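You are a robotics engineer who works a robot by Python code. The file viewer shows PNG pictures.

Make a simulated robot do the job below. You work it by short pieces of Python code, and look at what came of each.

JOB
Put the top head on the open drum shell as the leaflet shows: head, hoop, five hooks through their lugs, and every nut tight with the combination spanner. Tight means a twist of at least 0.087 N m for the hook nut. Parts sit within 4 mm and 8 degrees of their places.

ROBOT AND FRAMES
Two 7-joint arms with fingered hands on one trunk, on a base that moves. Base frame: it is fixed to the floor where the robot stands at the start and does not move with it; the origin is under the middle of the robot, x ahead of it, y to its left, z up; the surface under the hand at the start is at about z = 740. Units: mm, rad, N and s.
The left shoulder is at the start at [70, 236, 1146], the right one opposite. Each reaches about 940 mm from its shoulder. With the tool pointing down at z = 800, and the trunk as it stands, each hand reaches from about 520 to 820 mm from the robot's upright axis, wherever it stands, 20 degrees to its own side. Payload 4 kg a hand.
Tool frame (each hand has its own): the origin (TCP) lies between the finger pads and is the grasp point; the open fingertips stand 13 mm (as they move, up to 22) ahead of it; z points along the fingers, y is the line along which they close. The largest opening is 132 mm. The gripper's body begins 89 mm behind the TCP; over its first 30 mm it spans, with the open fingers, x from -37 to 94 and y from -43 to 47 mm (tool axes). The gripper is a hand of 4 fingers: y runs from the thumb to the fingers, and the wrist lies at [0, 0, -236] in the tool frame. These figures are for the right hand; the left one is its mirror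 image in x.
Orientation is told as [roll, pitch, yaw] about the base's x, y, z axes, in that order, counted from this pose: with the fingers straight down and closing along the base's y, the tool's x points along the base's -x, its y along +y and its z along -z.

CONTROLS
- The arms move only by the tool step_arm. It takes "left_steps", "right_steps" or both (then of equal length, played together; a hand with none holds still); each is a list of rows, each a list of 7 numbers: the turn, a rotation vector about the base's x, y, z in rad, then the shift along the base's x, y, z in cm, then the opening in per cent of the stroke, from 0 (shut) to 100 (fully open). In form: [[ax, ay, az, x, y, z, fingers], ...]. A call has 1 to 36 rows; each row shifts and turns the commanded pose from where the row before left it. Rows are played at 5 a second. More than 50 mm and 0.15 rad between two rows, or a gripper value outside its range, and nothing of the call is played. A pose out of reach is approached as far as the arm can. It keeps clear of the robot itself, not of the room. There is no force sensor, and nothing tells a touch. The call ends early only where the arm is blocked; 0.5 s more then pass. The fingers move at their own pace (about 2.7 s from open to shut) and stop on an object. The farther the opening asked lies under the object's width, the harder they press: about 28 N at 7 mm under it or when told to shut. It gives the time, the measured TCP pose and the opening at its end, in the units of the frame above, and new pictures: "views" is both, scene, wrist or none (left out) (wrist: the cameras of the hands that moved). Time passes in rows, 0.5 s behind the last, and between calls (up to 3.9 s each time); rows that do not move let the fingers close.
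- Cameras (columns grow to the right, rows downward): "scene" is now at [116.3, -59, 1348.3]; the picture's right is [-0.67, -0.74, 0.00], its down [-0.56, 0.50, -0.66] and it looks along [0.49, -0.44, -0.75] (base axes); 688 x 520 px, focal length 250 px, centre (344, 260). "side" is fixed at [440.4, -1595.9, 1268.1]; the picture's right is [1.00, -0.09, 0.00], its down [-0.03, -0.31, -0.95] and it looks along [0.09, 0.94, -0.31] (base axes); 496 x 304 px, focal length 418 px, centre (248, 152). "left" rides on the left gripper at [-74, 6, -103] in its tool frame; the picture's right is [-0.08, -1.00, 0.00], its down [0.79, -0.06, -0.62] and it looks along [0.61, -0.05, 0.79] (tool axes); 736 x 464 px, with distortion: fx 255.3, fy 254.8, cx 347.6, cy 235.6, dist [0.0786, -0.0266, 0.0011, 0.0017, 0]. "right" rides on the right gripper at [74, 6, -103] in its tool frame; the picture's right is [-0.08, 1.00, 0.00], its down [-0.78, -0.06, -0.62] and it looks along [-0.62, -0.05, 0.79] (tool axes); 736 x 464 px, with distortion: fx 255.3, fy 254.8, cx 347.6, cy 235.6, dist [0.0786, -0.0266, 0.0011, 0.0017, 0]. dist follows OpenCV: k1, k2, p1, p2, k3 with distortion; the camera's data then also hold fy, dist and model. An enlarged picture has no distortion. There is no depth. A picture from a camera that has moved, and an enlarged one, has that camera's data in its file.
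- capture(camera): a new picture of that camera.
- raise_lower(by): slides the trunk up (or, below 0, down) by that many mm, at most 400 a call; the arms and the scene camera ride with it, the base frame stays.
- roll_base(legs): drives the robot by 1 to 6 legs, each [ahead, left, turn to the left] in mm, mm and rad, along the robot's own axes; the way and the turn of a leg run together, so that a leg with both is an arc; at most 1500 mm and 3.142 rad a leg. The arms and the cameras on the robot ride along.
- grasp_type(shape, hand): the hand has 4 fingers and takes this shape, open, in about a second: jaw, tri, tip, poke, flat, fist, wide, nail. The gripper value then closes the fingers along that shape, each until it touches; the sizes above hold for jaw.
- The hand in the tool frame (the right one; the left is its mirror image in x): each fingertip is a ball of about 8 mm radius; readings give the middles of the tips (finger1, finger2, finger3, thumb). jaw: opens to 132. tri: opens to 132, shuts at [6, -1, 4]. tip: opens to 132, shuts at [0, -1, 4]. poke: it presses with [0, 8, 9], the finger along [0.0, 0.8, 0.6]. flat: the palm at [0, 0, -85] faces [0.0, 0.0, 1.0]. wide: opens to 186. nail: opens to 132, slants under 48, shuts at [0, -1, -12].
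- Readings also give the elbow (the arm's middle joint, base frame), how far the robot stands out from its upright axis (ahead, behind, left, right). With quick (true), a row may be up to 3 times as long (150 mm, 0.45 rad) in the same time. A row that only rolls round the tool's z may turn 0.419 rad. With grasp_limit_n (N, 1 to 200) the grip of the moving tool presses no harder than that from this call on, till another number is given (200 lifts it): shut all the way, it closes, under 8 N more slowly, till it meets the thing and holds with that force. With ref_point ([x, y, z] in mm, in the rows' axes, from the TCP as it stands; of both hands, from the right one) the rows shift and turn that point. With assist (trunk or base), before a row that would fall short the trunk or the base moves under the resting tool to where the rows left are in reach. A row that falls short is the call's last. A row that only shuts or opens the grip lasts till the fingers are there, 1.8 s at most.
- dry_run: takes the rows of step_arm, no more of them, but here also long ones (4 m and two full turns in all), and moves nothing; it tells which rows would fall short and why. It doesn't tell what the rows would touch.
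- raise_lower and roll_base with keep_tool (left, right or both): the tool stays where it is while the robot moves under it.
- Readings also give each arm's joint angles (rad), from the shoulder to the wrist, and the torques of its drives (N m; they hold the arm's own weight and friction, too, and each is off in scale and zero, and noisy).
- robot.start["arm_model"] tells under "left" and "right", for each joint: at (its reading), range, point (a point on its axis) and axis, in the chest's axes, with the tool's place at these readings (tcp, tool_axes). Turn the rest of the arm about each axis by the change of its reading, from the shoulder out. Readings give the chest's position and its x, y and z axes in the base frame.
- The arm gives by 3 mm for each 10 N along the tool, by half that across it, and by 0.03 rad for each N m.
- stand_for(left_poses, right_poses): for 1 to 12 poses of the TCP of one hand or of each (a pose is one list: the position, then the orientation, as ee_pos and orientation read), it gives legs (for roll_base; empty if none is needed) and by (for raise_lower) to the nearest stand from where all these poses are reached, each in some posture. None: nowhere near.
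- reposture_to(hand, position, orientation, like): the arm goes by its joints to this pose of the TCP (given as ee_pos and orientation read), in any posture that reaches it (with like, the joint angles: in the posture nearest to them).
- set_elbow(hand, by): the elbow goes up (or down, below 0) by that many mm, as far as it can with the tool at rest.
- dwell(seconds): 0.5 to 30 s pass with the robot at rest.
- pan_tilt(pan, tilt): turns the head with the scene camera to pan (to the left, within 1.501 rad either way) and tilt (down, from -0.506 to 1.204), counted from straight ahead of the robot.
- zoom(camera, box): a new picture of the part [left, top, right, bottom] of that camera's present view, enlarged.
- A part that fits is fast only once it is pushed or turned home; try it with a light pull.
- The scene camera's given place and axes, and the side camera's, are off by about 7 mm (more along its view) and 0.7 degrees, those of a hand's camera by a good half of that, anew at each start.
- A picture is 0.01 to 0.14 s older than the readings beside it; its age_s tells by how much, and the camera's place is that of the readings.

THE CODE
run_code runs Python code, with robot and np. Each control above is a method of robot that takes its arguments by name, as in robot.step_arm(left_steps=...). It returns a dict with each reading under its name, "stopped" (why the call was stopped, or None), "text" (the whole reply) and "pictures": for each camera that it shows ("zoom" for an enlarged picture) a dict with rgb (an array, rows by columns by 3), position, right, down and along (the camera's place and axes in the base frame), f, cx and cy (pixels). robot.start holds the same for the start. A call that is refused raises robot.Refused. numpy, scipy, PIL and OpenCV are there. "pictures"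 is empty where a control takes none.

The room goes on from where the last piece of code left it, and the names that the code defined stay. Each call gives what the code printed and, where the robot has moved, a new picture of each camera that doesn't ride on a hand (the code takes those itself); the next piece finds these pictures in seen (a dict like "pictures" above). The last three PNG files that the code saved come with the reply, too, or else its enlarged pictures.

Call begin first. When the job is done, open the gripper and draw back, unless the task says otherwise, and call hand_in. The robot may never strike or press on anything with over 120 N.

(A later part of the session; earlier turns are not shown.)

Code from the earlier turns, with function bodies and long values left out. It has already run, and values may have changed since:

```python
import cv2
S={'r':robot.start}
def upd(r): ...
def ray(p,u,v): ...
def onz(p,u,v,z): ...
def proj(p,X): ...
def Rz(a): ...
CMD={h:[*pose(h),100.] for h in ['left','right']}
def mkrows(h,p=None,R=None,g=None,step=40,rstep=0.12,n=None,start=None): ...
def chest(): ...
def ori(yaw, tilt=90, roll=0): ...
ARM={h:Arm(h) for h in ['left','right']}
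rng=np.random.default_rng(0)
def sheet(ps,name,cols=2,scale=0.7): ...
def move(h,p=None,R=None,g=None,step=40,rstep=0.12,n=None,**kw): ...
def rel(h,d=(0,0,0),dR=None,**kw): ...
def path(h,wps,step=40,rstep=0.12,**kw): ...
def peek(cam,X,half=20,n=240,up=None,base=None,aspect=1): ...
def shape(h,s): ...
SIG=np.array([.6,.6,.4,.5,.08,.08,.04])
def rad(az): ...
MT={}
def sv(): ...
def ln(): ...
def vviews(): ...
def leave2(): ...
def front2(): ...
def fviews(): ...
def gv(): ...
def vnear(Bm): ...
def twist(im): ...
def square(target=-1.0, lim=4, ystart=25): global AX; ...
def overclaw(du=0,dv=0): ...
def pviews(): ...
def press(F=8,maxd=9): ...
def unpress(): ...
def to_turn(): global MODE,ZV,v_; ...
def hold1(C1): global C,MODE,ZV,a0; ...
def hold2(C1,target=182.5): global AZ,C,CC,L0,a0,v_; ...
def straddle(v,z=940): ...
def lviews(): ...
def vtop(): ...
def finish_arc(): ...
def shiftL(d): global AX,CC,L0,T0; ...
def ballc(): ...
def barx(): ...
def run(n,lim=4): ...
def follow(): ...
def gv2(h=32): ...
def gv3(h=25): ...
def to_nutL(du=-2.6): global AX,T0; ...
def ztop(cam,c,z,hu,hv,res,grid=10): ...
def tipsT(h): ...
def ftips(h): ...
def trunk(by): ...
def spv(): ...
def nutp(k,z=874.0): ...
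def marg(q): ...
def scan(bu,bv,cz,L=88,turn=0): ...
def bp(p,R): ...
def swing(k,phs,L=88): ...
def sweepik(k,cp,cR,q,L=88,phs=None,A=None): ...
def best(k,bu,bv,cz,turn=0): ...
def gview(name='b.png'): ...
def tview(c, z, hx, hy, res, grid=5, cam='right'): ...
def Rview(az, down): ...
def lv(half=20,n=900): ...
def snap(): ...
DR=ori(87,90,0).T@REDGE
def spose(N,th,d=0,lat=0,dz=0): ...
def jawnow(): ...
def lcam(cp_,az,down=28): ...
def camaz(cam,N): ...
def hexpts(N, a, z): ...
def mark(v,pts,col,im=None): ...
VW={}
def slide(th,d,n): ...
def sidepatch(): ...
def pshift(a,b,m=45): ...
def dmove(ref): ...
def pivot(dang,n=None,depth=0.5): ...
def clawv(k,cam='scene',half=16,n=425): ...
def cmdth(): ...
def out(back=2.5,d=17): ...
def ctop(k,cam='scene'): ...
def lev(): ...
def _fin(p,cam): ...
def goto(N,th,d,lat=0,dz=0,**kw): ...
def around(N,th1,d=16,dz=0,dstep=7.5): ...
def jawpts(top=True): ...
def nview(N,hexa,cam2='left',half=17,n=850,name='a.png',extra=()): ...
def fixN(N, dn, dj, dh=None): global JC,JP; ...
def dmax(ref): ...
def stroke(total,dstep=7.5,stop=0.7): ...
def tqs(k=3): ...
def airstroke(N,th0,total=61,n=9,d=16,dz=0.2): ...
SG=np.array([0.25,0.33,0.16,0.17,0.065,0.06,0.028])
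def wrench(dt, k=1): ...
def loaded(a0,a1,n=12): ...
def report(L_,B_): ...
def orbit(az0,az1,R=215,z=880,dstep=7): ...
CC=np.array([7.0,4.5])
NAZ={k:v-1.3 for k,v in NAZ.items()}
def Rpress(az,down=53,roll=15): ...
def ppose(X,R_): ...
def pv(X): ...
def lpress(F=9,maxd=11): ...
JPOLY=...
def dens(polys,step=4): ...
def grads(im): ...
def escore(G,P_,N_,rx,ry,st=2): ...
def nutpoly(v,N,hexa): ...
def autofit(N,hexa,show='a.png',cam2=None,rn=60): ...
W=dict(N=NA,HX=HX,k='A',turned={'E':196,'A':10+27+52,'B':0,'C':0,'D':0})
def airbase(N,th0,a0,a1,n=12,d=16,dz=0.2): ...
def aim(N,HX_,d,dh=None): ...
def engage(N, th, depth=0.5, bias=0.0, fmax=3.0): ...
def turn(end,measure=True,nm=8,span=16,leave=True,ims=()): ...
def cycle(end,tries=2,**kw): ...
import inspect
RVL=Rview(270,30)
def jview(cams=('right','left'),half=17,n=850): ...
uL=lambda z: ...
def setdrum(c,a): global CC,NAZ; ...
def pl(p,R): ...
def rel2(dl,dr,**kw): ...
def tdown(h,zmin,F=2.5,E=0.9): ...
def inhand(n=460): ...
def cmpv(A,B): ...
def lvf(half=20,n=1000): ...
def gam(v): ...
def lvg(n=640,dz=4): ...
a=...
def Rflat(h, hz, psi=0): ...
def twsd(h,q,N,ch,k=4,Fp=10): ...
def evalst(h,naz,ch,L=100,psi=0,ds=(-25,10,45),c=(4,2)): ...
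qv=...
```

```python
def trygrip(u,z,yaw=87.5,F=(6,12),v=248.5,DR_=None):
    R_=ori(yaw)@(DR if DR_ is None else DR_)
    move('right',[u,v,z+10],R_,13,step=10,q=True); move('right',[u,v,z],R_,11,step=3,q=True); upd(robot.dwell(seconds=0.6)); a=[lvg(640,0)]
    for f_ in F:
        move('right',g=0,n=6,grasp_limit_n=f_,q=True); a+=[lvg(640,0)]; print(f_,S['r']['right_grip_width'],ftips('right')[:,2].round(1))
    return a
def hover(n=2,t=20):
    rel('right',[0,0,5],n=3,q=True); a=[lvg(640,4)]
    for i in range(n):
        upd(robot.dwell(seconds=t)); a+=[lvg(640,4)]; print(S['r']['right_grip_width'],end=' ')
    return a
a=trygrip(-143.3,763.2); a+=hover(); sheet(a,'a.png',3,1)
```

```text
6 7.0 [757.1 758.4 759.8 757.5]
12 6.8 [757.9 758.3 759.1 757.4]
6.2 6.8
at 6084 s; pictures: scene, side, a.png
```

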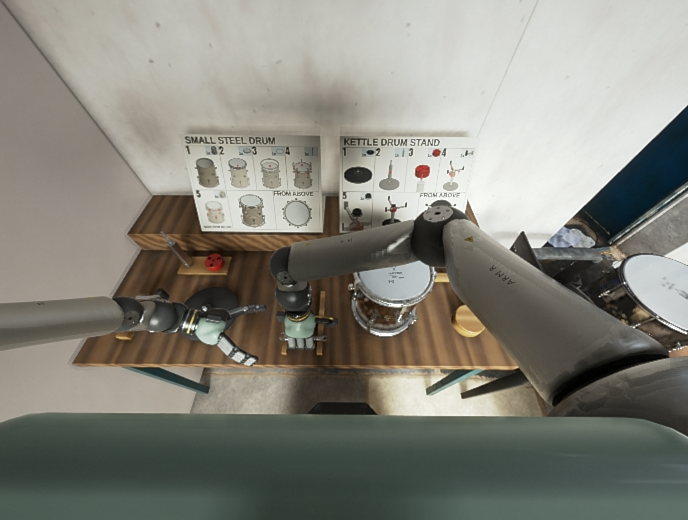

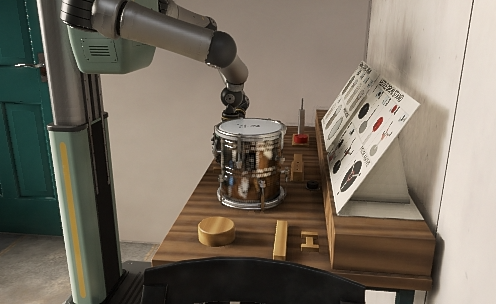

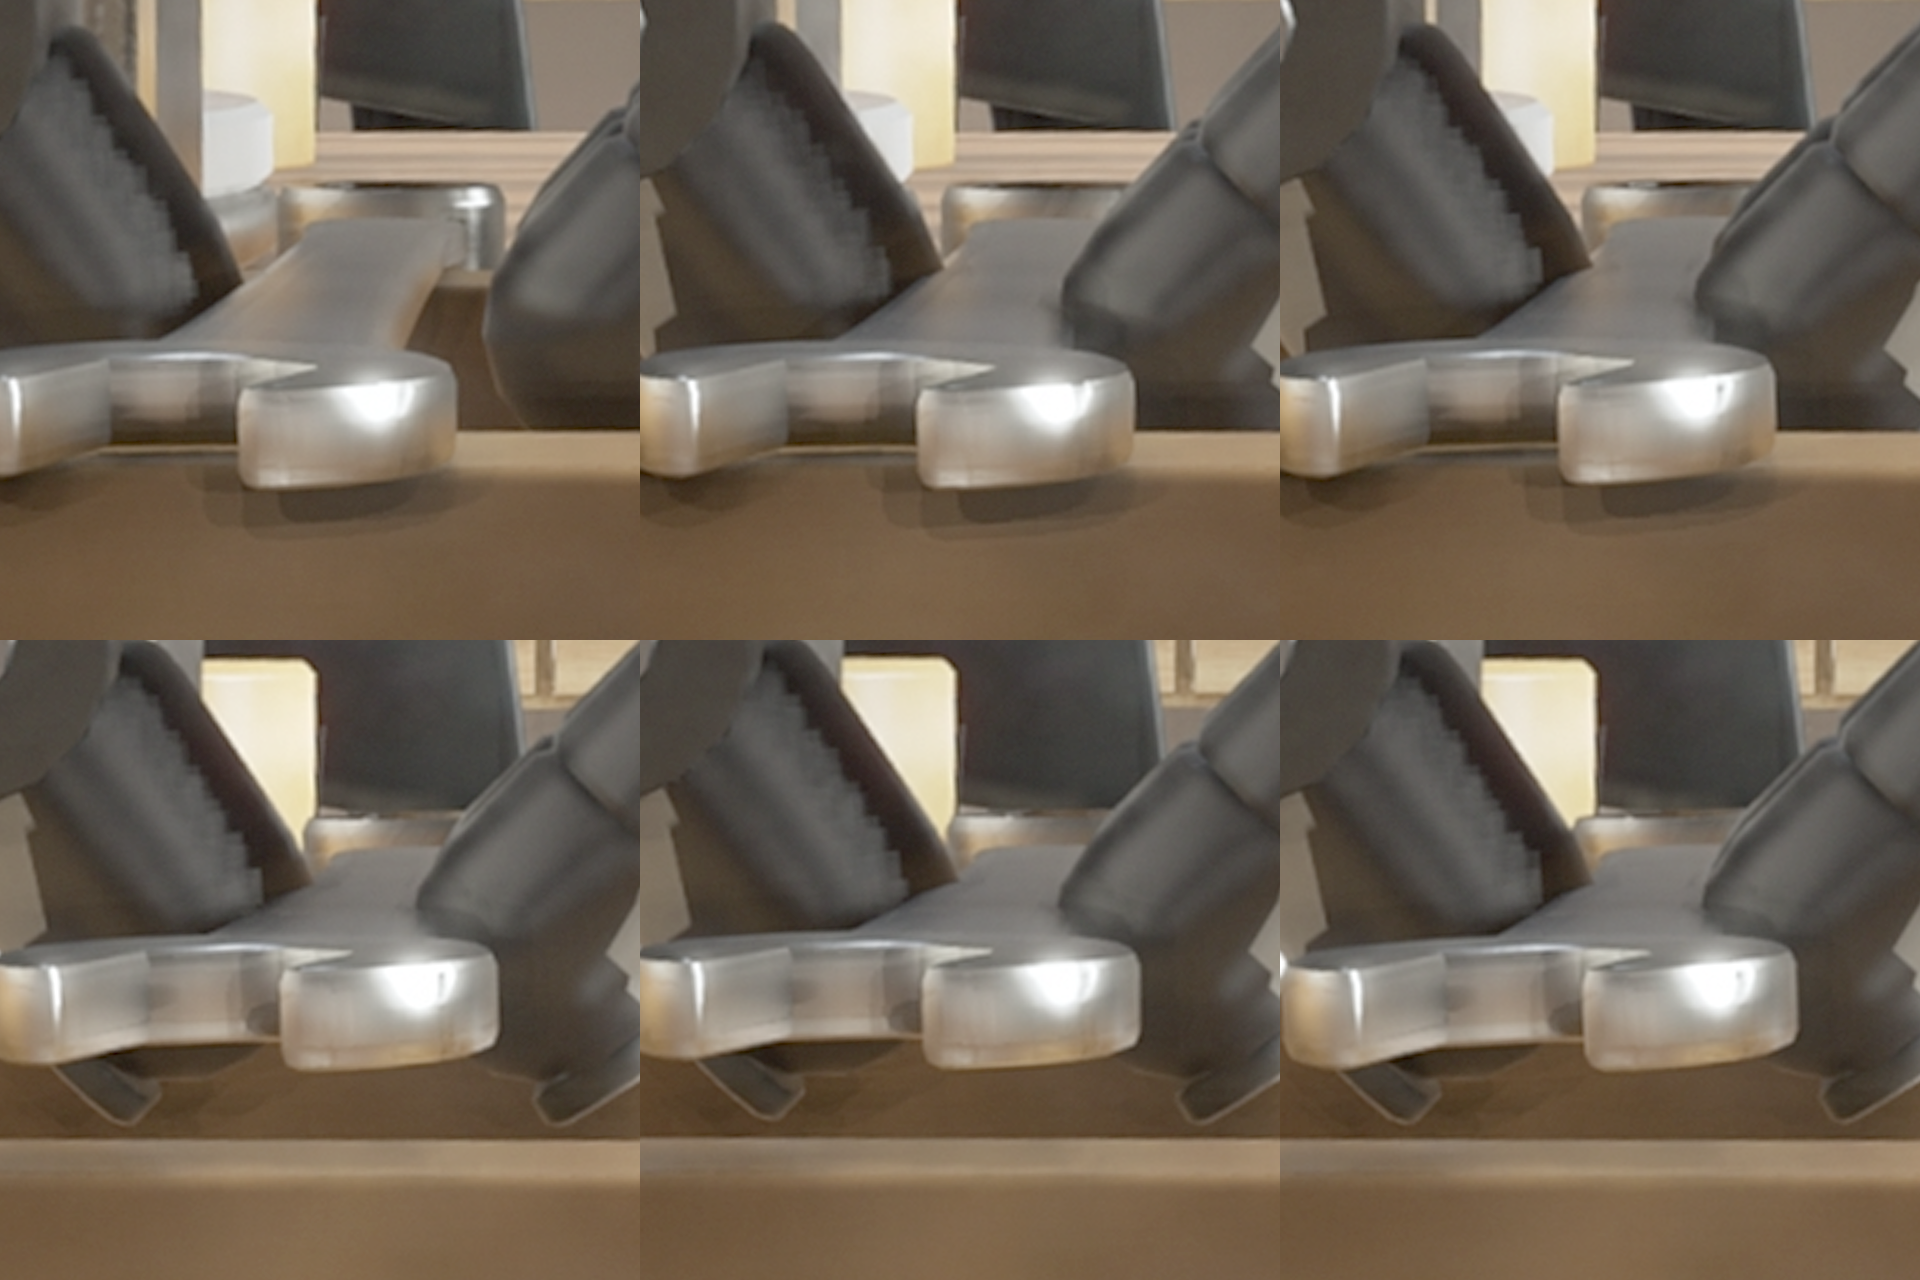

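```python
def tmatch(ref,im,box,m=60):
    x0,y0,x1,y1=box; t=cv2.cvtColor(ref[y0:y1,x0:x1],7); X0,Y0_=max(x0-m,0),max(y0-m,0); g=cv2.cvtColor(im[Y0_:y1+m,X0:x1+m],7)
    r=cv2.matchTemplate(g,t,cv2.TM_CCOEFF_NORMED); j,i=np.unravel_index(r.argmax(),r.shape); return np.array([i+X0-x0,j+Y0_-y0]),r.max()
ref_=a[3]; b=[]
def rollm(im):
    l,_=tmatch(ref_,im,(15,310,90,435)); r,_=tmatch(ref_,im,(400,305,505,435)); g,_=tmatch(ref_,im,(330,170,440,215),25)
    return 'L%s R%s ring%s roll %.1f'%(l,r,g,np.degrees((r[1]-l[1])/400))
for im in a[4:]: print(rollm(im))
for i in range(6):
    path('right',[(CMD['right'][0]+[0,0,dz_],None,None,1) for dz_ in (8,0,8,0)],q=True); upd(robot.dwell(seconds=18)); b.append(lvg(640,4)); print(rollm(b[-1]),S['r']['right_grip_width'])
sheet(b,'a.png',3,1)
```

```text
L[ 3 -6] R[ 2 -1] ring[ 3 -3] roll 0.7
L[21  3] R[19 -1] ring[-11  -1] roll -0.6
L[19 11] R[15 14] ring[-4 -5] roll 0.4 6.0
L[ -7 -17] R[ -7 -20] ring[13  6] roll -0.4 6.2
L[6 2] R[3 2] ring[-1  4] roll 0.0 5.8
L[ -8 -10] R[ -9 -10] ring[3 2] roll 0.0 5.8
L[-14  13] R[-16  11] ring[-9  5] roll -0.3 6.1
L[ 8 -6] R[ 4 -5] ring[ 3 -1] roll 0.1 6.1
at 6199 s; pictures: scene, side, a.png
```

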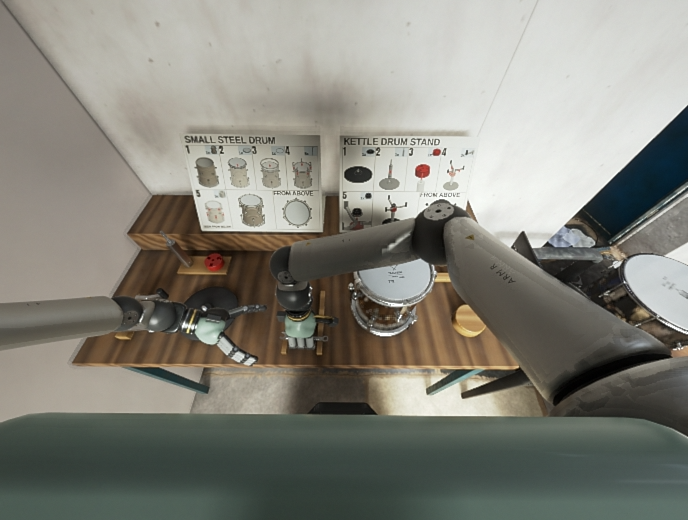

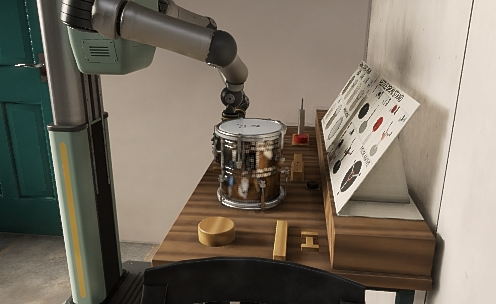

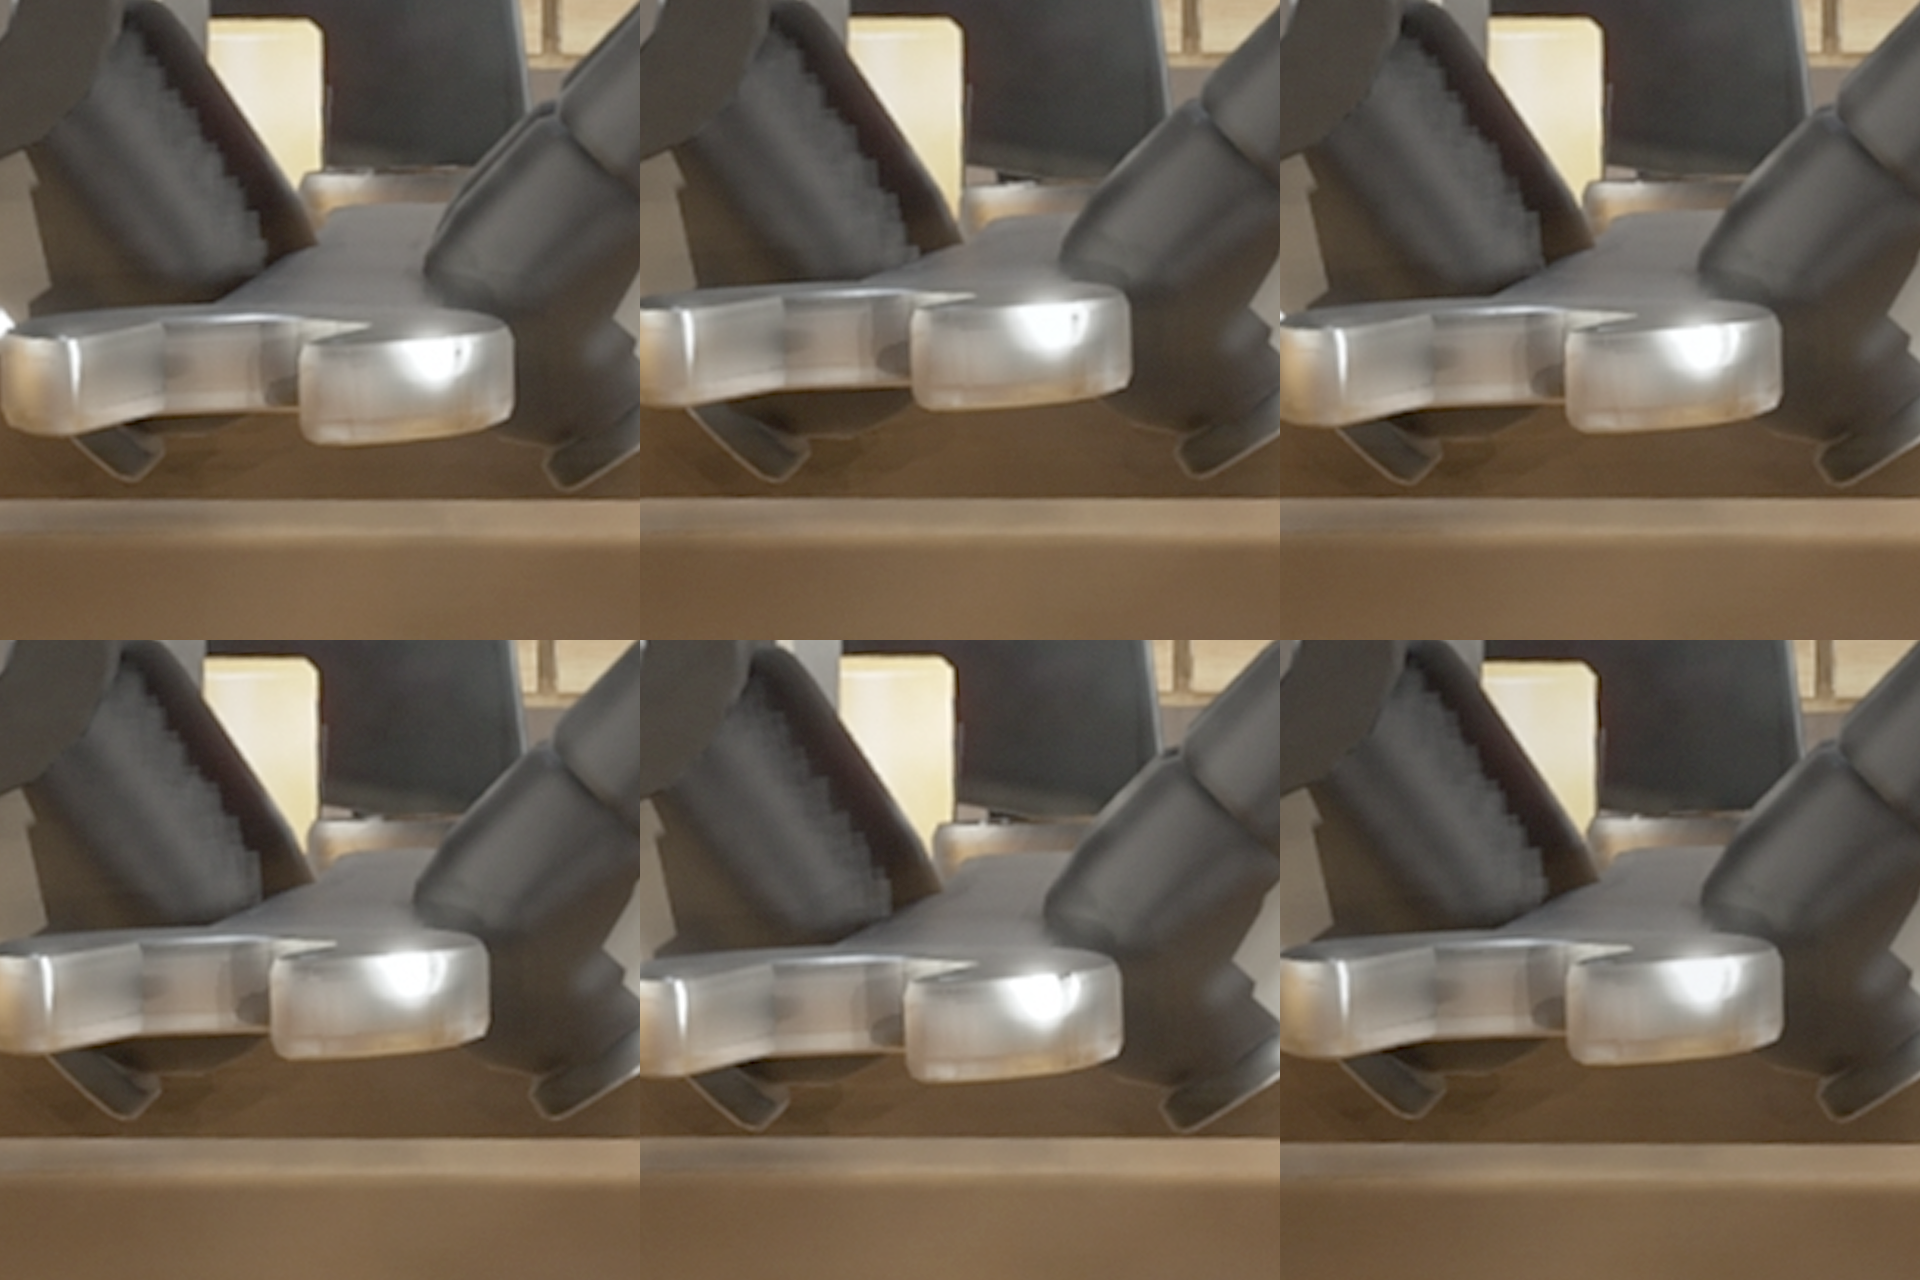

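```python
rel('right',[0,0,10],n=3,q=True)
USECMD=True
JREL=np.array([[7.8,3.53],[4.5,-7.06],[-2.5,6.21],[-5.5,-4.06]])
JC=np.array([66.5,-2.0,-4.6]); JP=JC[:2]+JREL; JA=-15.6
ims=jview(); sheet([gam(ims[0]),ims[1]],'a.png',2,1)
def inhand(n=460):
    p_,yw=lev(); return [peek('right',p_+Rz(yw)@X_,h_,n)['rgb'] for X_,h_ in (([66,-2,-3],16),([0,0,-4],30),([-57,0,-3],14))]
IH0=inhand(); sheet([gam(x_) for x_ in IH0],'b.png',3,1)
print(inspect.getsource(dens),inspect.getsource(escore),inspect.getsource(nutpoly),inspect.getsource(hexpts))
```

```text
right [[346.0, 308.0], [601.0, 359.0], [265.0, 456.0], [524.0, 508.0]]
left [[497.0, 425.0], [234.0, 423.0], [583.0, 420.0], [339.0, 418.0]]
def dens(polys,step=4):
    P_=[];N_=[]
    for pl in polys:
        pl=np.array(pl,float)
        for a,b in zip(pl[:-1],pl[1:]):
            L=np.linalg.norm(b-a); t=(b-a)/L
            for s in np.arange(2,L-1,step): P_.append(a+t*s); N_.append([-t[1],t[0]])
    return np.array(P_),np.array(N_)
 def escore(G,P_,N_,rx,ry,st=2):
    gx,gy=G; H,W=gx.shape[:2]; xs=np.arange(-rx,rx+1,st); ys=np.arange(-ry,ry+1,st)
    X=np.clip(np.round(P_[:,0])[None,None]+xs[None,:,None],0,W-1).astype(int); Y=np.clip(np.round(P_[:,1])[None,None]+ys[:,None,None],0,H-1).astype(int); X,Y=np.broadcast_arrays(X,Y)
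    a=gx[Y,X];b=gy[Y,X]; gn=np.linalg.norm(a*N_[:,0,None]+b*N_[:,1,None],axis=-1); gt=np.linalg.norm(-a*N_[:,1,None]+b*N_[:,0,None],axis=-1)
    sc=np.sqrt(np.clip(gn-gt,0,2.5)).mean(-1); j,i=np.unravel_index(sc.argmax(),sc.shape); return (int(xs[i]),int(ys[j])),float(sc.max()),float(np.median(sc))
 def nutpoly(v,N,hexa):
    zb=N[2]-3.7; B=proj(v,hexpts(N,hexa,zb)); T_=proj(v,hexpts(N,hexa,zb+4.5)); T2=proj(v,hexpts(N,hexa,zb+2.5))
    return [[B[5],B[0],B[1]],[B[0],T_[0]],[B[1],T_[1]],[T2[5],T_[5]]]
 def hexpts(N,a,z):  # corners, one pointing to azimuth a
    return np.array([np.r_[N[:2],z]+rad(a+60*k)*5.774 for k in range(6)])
at 6200 s; pictures: scene, side, a.png, b.png
```

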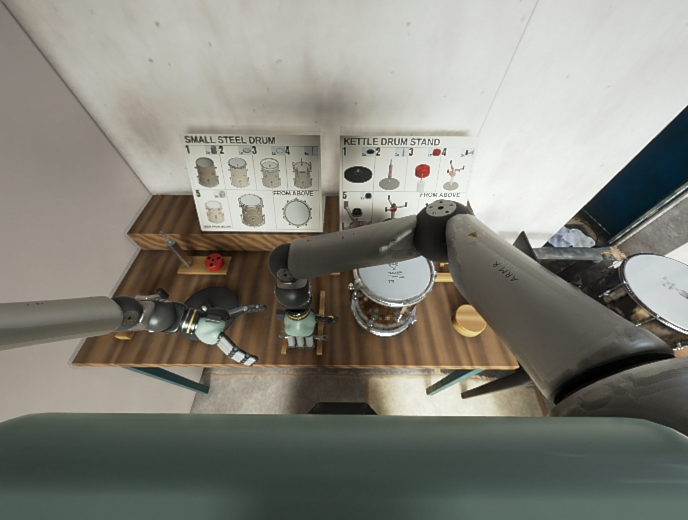

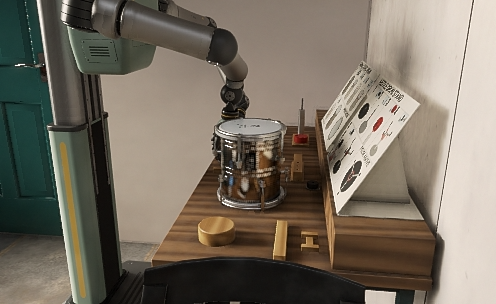

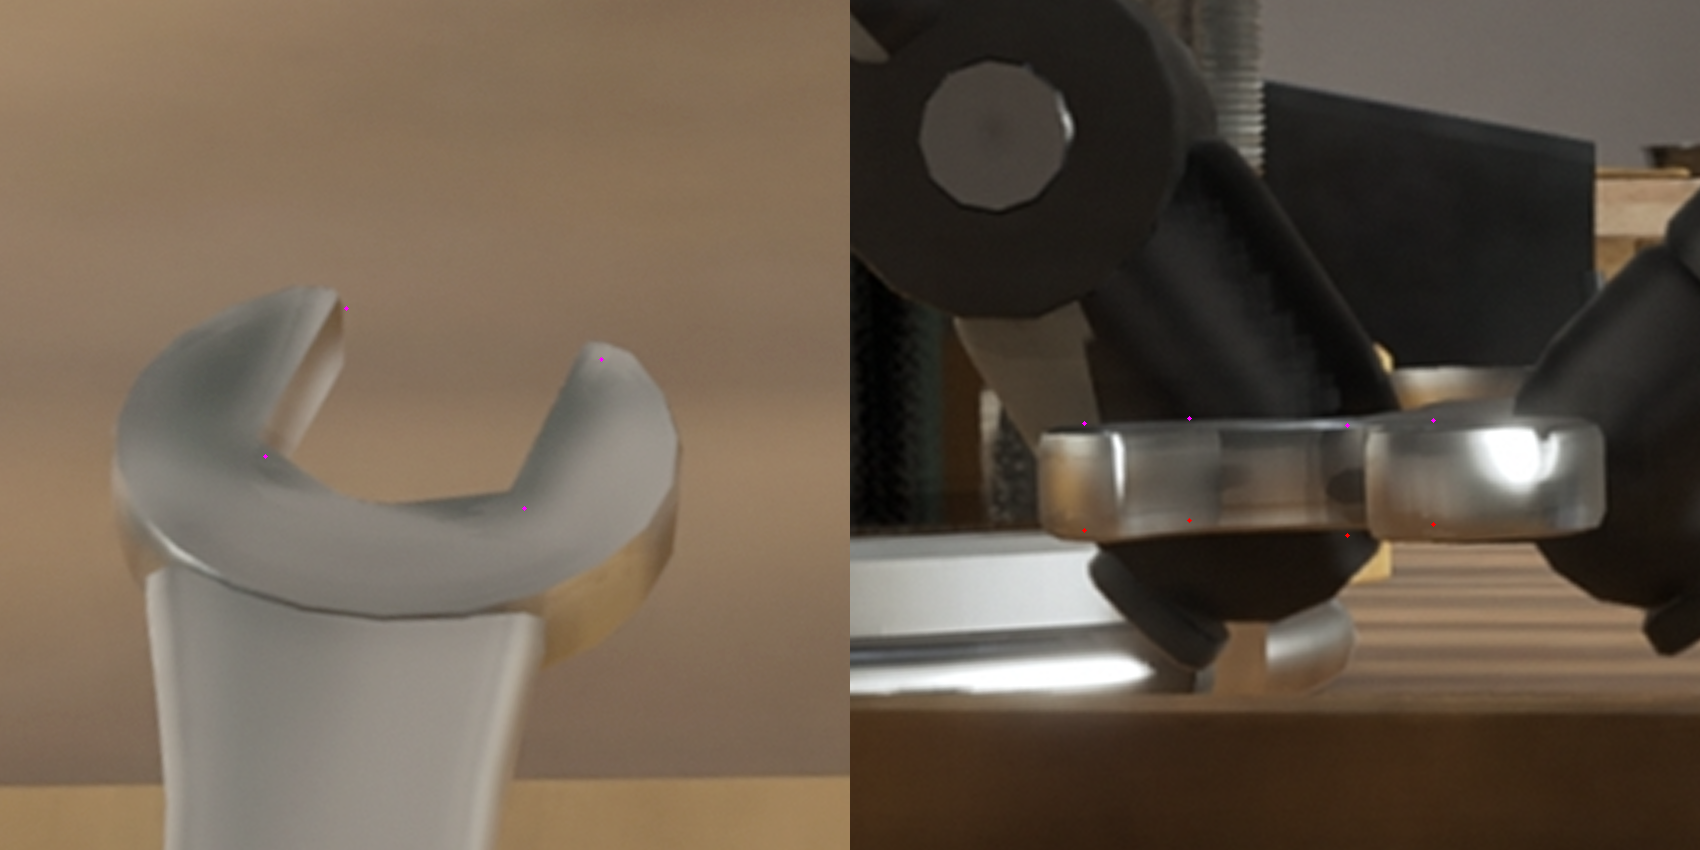

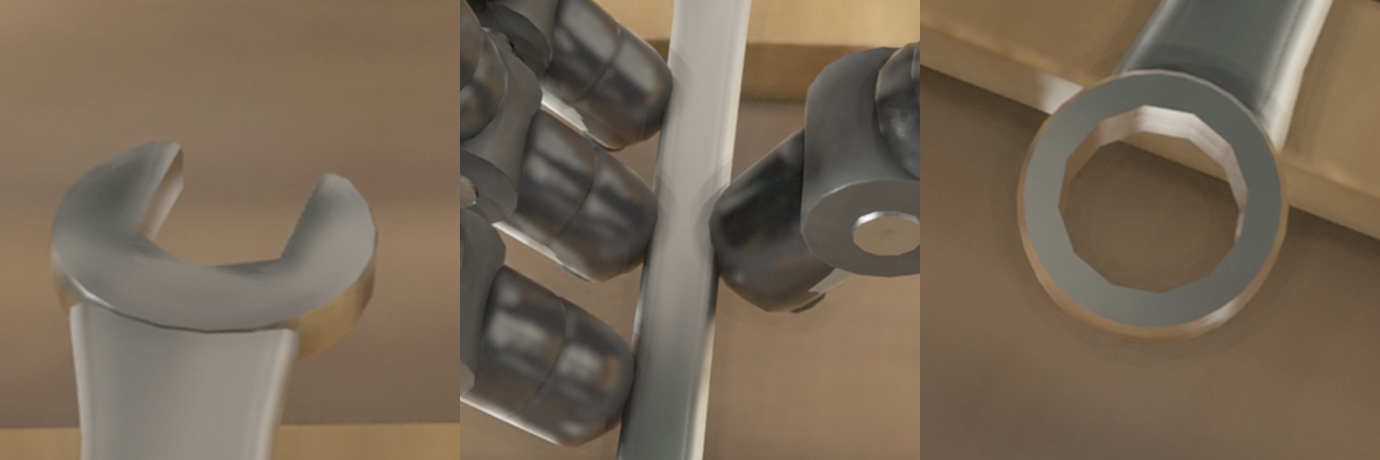

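```python
JC=np.array([67.75,-1.65,-4.8]); JP=JC[:2]+JREL; JA=-15.4; JC0=JC.copy()
JPOLY0=JPOLY
JL=[[(338,293),(300,286),(250,303),(200,327),(155,362),(124,405),(115,445)],[(343,305),(343,365),(290,458)],[(335,297),(264,437)]]
JR_=[[(588,347),(606,343),(635,356),(660,392),(678,438)],[(512,491),(586,350)],[(682,455),(675,530)]]
JPOLY=JL+JR_+[[(290,460),(330,485),(380,502),(450,497),(512,491)],[(185,565),(250,597),(320,611),(390,617),(450,615),(520,602)],[(148,585),(155,660)],[(545,625),(536,690)]]
JREF=np.array([[338,293],[588,347],[262,440],[512,491]]).mean(0)
def jawfit(v,G=None):
    G=grads(v['rgb']) if G is None else G; sh=proj(v,jawpts()).mean(0)-JREF
    P_,N_=dens([np.array(p)+sh for p in JPOLY]); dj,sj,mj=escore(G,P_,N_,70,70)
    dl=escore(G,*dens([np.array(p)+sh+dj for p in JL]),4,40,1)[0]; dr=escore(G,*dens([np.array(p)+sh+dj for p in JR_]),4,40,1)[0]
    return dj,sj,mj,P_,(dr[1]-dl[1])/6.
def autofit(N,hexa,show='a.png',cam2=None,rn=60):
    J_,th_=jawnow(); c_=np.array(N)+0.4*(J_-N)+[0,0,2]; v=peek('right',c_,17,850); VW['right']=v; G=grads(v['rgb'])
    dj,sj,mj,P_,rl=jawfit(v,G); best_=None
    for da in (-6,-3,0,3,6):
        Q_,M_=dens(nutpoly(v,N,hexa+da),3); dn,sn,mn=escore(G,Q_,M_,rn,rn); sn-=0.004*abs(da)
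        if best_ is None or sn>best_[1]: best_=(dn,sn,mn,da,Q_)
    dn,sn,mn,da,Q_=best_; im=v['rgb'].copy()
    for p in (P_+dj)[::3]: cv2.circle(im,(int(p[0]),int(p[1])),1,(255,0,255),-1)
    for p in (Q_+dn)[::3]: cv2.circle(im,(int(p[0]),int(p[1])),1,(0,255,0),-1)
    print('fit jaw',dj,'%.2f/%.2f'%(sj,mj),'roll %.1f'%rl,'nut',dn,'%.2f/%.2f'%(sn,mn),'da',da)
    return dict(dj=dj,dn=dn,da=da,sj=sj-mj,sn=sn-mn,im=im,roll=rl)
def ringfit():
    p_,yw=lev(); v=peek('right',p_+Rz(yw)@[-57,0,-1],14,460); G=grads(v['rgb']); best_=None
    for r_ in range(118,142,2):
        t_=np.radians(np.arange(0,361,10)); pl_=[np.c_[230+r_*np.cos(t_),230+r_*np.sin(t_)],np.c_[230+0.69*r_*np.cos(t_),230+0.69*r_*np.sin(t_)]]
        d_,s_,m_=escore(G,*dens(pl_,5),90,90,3)
        if best_ is None or s_>best_[1]: best_=(d_,s_,r_)
    X_=Rz(-yw)@(onz(v,230+best_[0][0],230+best_[0][1],p_[2]-1)-p_); return X_[:2],best_[2],best_[1]
def health(upd_=True):
    global JC,JP
    X_,r_,s_=ringfit(); ax=X_[0]-RING0[0]
    if upd_ and s_>0.5: d_=JC0[0]+ax-JC[0]; JC=JC+[d_,0,0]; JP=JP+[d_,0]
    J_,th_=jawnow(); v=peek('right',J_+[0,0,2],17,850); dj,sj,mj,P_,rl=jawfit(v); p_,yw=lev(); b=jawpts().mean(0); u_,w_=proj(v,b[None])[0]; o,d=ray(v,u_+dj[0],w_+dj[1]); nx=rad(yw)
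    dJ=Rz(-yw)@(o+d*((b-o)@nx)/(d@nx)-b)
    if upd_ and sj-mj>0.3: JP=JP+dJ[:2]; JC=JC+dJ
    print('GRIP slip %.1f (r %d s %.2f) JC'%(ax,r_,s_),JC.round(1),'roll %.1f (s %.2f) w %.1f'%(rl,sj-mj,S['r']['right_grip_width'])); return ax,JC[2],rl
RING0=ringfit()[0]; print(RING0); health(False); health(False)
def engage(N,th,depth=0.5,bias=0.0,fmax=3.0):
    goto(N,th,11.8,n=1); bear=(camaz('right',jawnow()[0])+180-th+180)%360-180; k=np.tan(np.radians(-bear)); lat=lambda d:bias-k*(d-9.3)
    goto(N,th,11.8,lat=lat(11.8),n=1); t0=tqs(2).mean(0); ref=sidepatch()
    path('right',[(*spose(N,th,d,lat(d)),None,1) for d in np.linspace(11.3,8,7)]+[(*spose(N,th,d,lat(8)*f_),None,1) for d,f_ in ((7.4,0.7),(6.8,0.4))],q=True)
    w,_=wrench(tqs(2).mean(0)-t0,1); fa=w[:3]@rad(th); m,s=dmax(ref); print('sight %.1f halfway: push %.1f side %.1f drum %.1f'%(bear,fa,w[:3]@rad(th+90),m))
    if fa>fmax or m>0.7: goto(N,th,14,n=3); return False
    path('right',[(*spose(N,th,d,0),None,1) for d in np.linspace(5.7,depth,5)],q=True)
    w,_=wrench(tqs(2).mean(0)-t0,1); fa=w[:3]@rad(th); m,s=dmax(ref); print('in: push %.1f side %.1f drum %.1f'%(fa,w[:3]@rad(th+90),m))
    if fa>fmax+1.5 or m>1.5: goto(N,th,14,n=4); return False
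    return True
def sidepatch():
    return [peek('side',X_,22,220)['rgb'] for X_ in (nutp('A',882),np.r_[CC,826]+rad(NAZ['A']+36)*106.3,nutp('B',882),np.r_[CC,826]+rad(NAZ['B']+36)*106.3)]
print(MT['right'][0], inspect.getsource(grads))
```

```text
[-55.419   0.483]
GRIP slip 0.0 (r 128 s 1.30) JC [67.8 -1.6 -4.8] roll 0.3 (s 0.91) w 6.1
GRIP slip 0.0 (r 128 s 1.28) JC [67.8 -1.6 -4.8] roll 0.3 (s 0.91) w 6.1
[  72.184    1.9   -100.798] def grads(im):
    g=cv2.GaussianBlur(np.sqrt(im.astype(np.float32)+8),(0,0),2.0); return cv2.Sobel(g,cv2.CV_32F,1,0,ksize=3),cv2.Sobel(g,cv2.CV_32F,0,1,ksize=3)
at 6200 s; pictures: 11777_zoom.png, 11779_zoom.png, 11781_zoom.png
```

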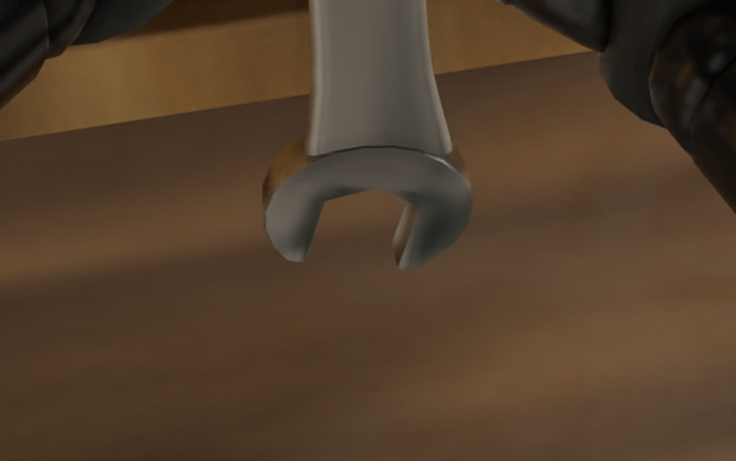

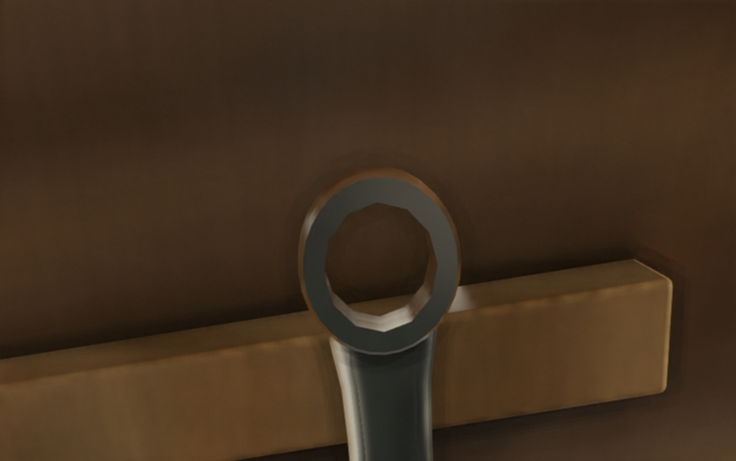

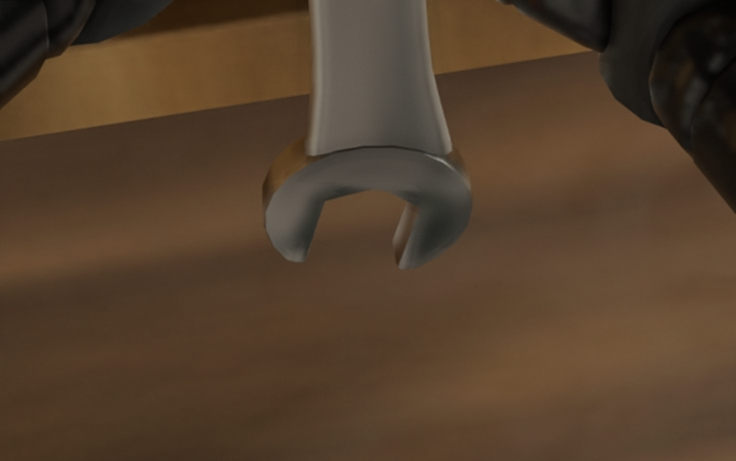

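```python
move('left',[-120,400,900],RVL,step=30,q=True); shape('left','poke'); move('left',[-60,330,1050],Rview(290,50),step=35)
rel('right',[0,0,60],step=15,q=True); move('right',[-110,235,1000],None,step=20,q=True); health()
move('right',[-50,-190,1000],ori(80)@DR,step=20); move('right',np.r_[CC,882]+rad(259)*215,ori(79)@DR,step=15); health()
NB=nutp('B',874.6)
sheet([peek('side',NB+[0,0,5],20,640),peek('right',NB+[0,0,5],20,640),peek('scene',NB+[0,0,5],20,640),ctop('B'),peek('side',NB+[0,0,85],20,640)],'a.png',3,1)
```

```text
left pos [ -60.2  328.9 1050.2] rpy [ -0.2  40.  109.9] w 0.0 | err [-0.2 -1.1  0.2] [ 0.1 -0.2  0. ] g 100 q [ 1.82  1.37 -1.82  2.28 -0.86  0.22 -0.22] t 6205.1
GRIP slip -0.2 (r 132 s 1.29) JC [67.6 -1.6 -4.5] roll -0.2 (s 0.96) w 6.1
right pos [ -51.6 -189.1  999. ] rpy [ 4.9  0.1 80.2] w 6.7 | err [-1.6  0.9 -1. ] [-0.1 -0.1  0.2] g 0 q [ 2.09  0.98 -2.17  1.96 -1.36  0.27 -0.48] t 6213.9
right pos [ -71.5 -195.4  881.3] rpy [ 4.6  0.1 79.2] w 6.7 | err [-1.7  1.9 -0.7] [-0.1 -0.4  0.2] g 0 q [ 1.79  1.   -2.19  1.93 -1.16  0.03 -0.5 ] t 6215.9
GRIP slip -0.0 (r 134 s 1.47) JC [67.7 -1.5 -5.2] roll 0.7 (s 0.80) w 6.7
at 6216 s; pictures: scene, side, a.png
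```

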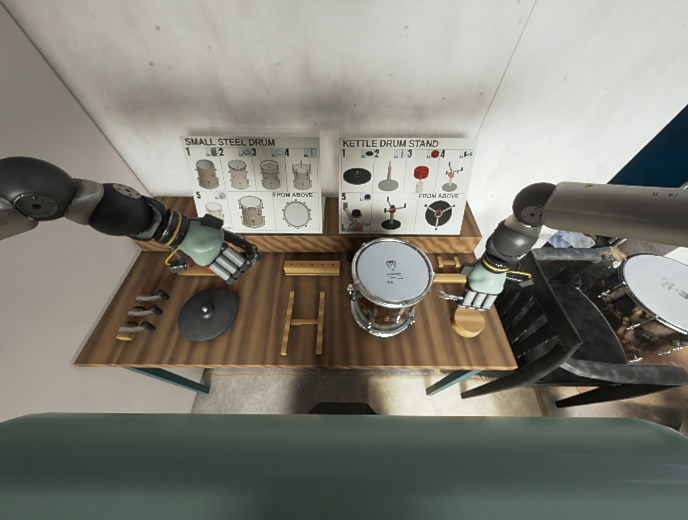

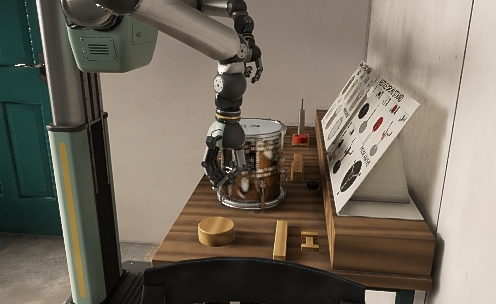

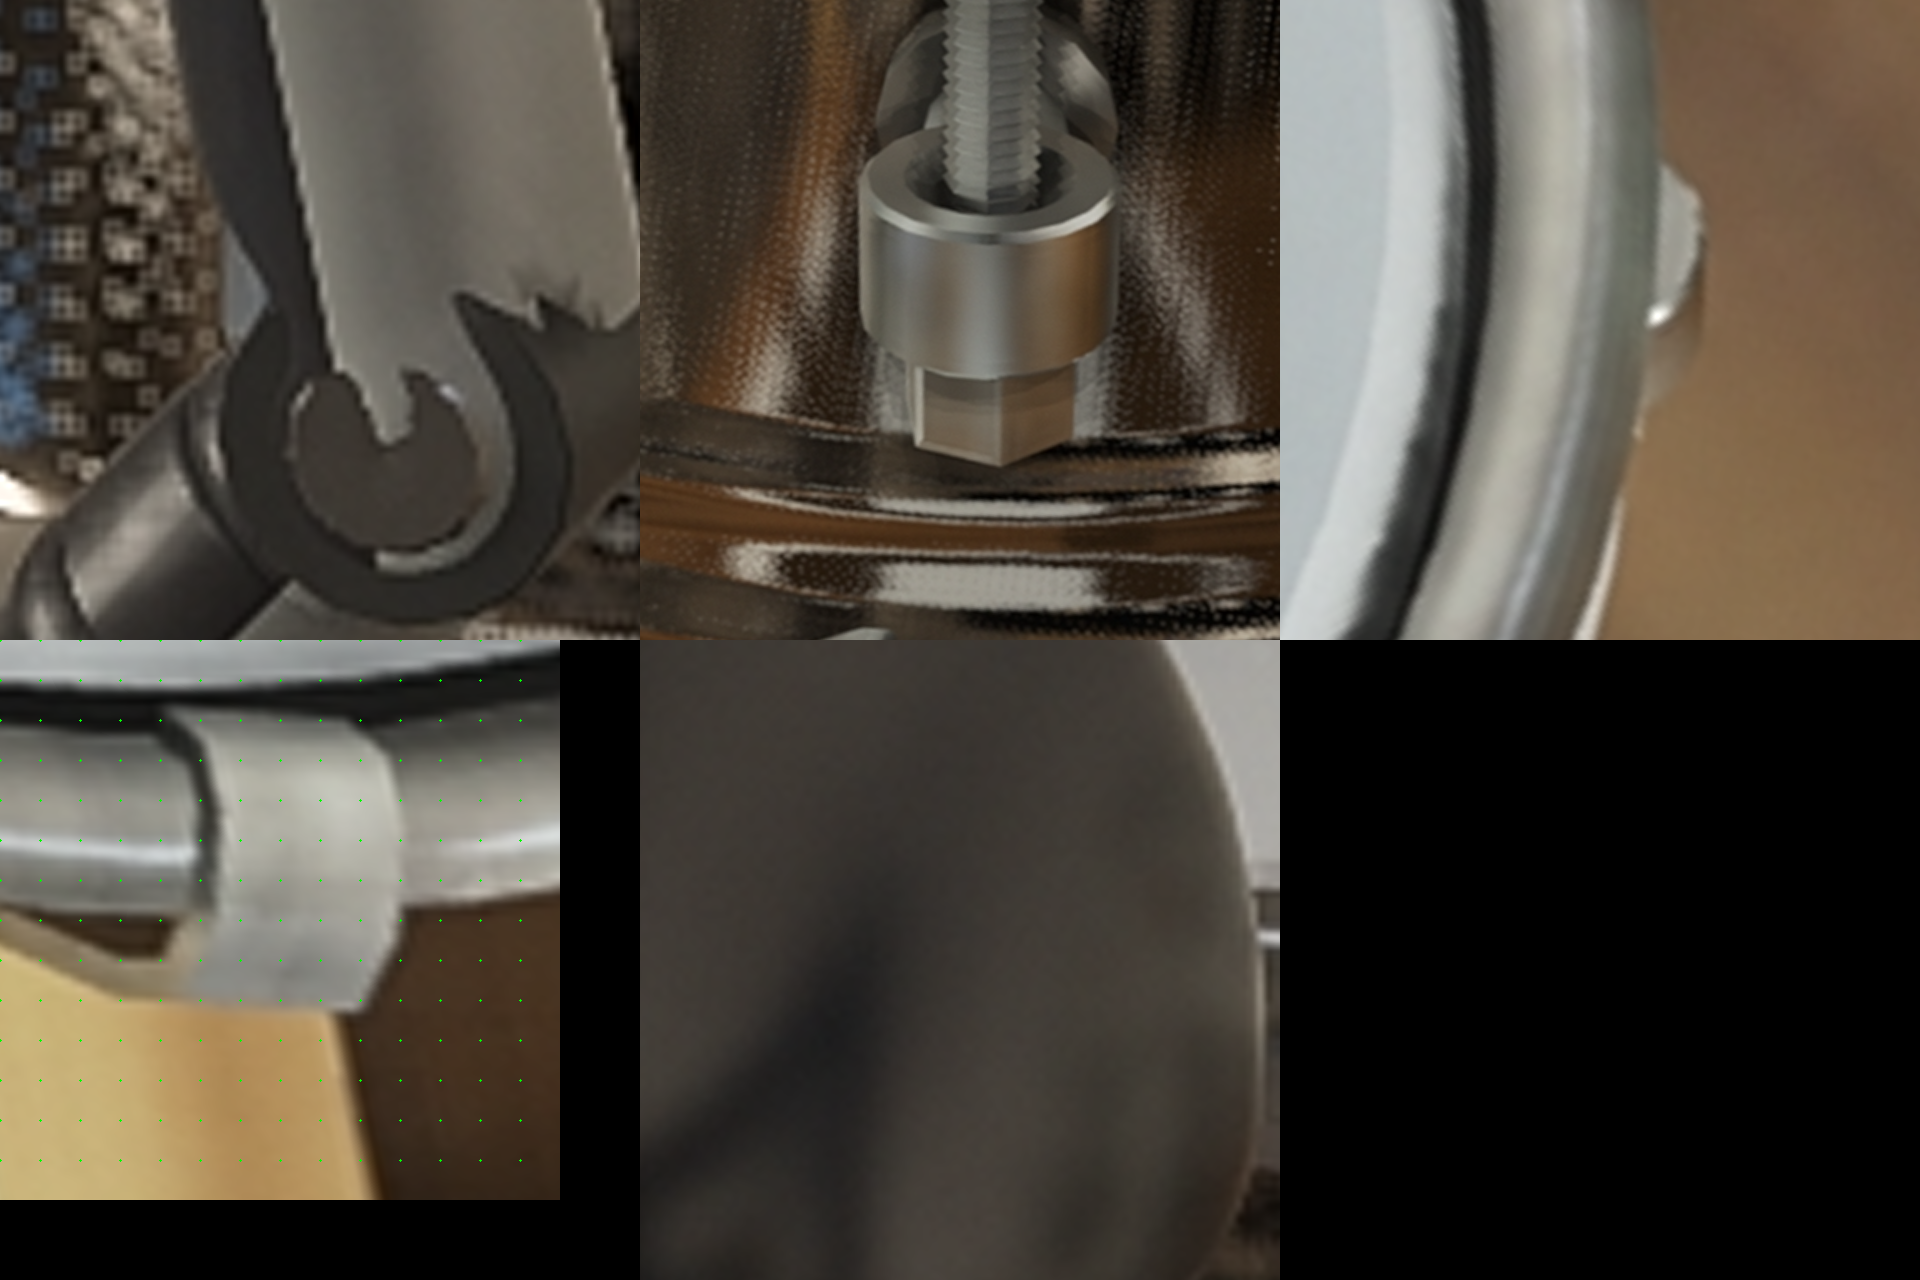

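```python
NB=NB+rad(349)*2.0; W=dict(N=NB,HX=204.,k='B',turned=W['turned'],log=W['log']); CAM2='side'
around(NB,204+180,d=26)
RPB=Rpress(300); XB=np.r_[CC,964.4]+rad(NAZ['B'])*99+rad(349)*1.5
rows,st=mkrows('left',[-90,120,1060],RPB); r2,st=mkrows('left',*ppose(XB+[0,0,50],RPB),start=st); r3,st=mkrows('left',*ppose(XB+[0,0,10],RPB),start=st)
print(robot.dry_run(left_steps=rows+r2+r3)['text'][:300])
path('left',[([-90,120,1060],RPB),ppose(XB+[0,0,50],RPB)],step=25)
move('left',*ppose(XB+[0,0,24],RPB),step=10); pv(XB)
```

```text
right pos [-124.1 -141.8  878.9] rpy [ 4.9  0.1 39.1] w 7.2 | err [-0.5  1.6 -0.9] [-0.2  0.  -0.3] g 0 q [ 1.75  1.05 -2.14  2.17 -1.14 -0.07  0.38] t 6217.6
every row is in reach
left fingertips at the last pose, as now bent (base frame): [[513.0, -480.0, 990.0], [512.0, -499.0, 1003.0], [512.0, -518.0, 1016.0], [529.0, -519.0, 976.0]]
left pos [ -43.7  -80.4 1016. ] rpy [-10.9  35.6 101.3] w 0.0 | err [ 0.5  0.1 -2. ] [-0.1  0.1 -0.3] g 100 q [ 1.71  0.04 -1.76  1.82 -0.86 -0.33  0.4 ] t 6222.3
left pos [-42.4 -81.  990.5] rpy [-10.9  35.5 101.4] w 0.0 | err [ 1.8 -0.5 -1.5] [-0.   0.1 -0.2] g 100 q [ 1.66  0.04 -1.8   1.8  -0.82 -0.37  0.36] t 6223.4
at 6223 s; pictures: scene, side, a.png
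```

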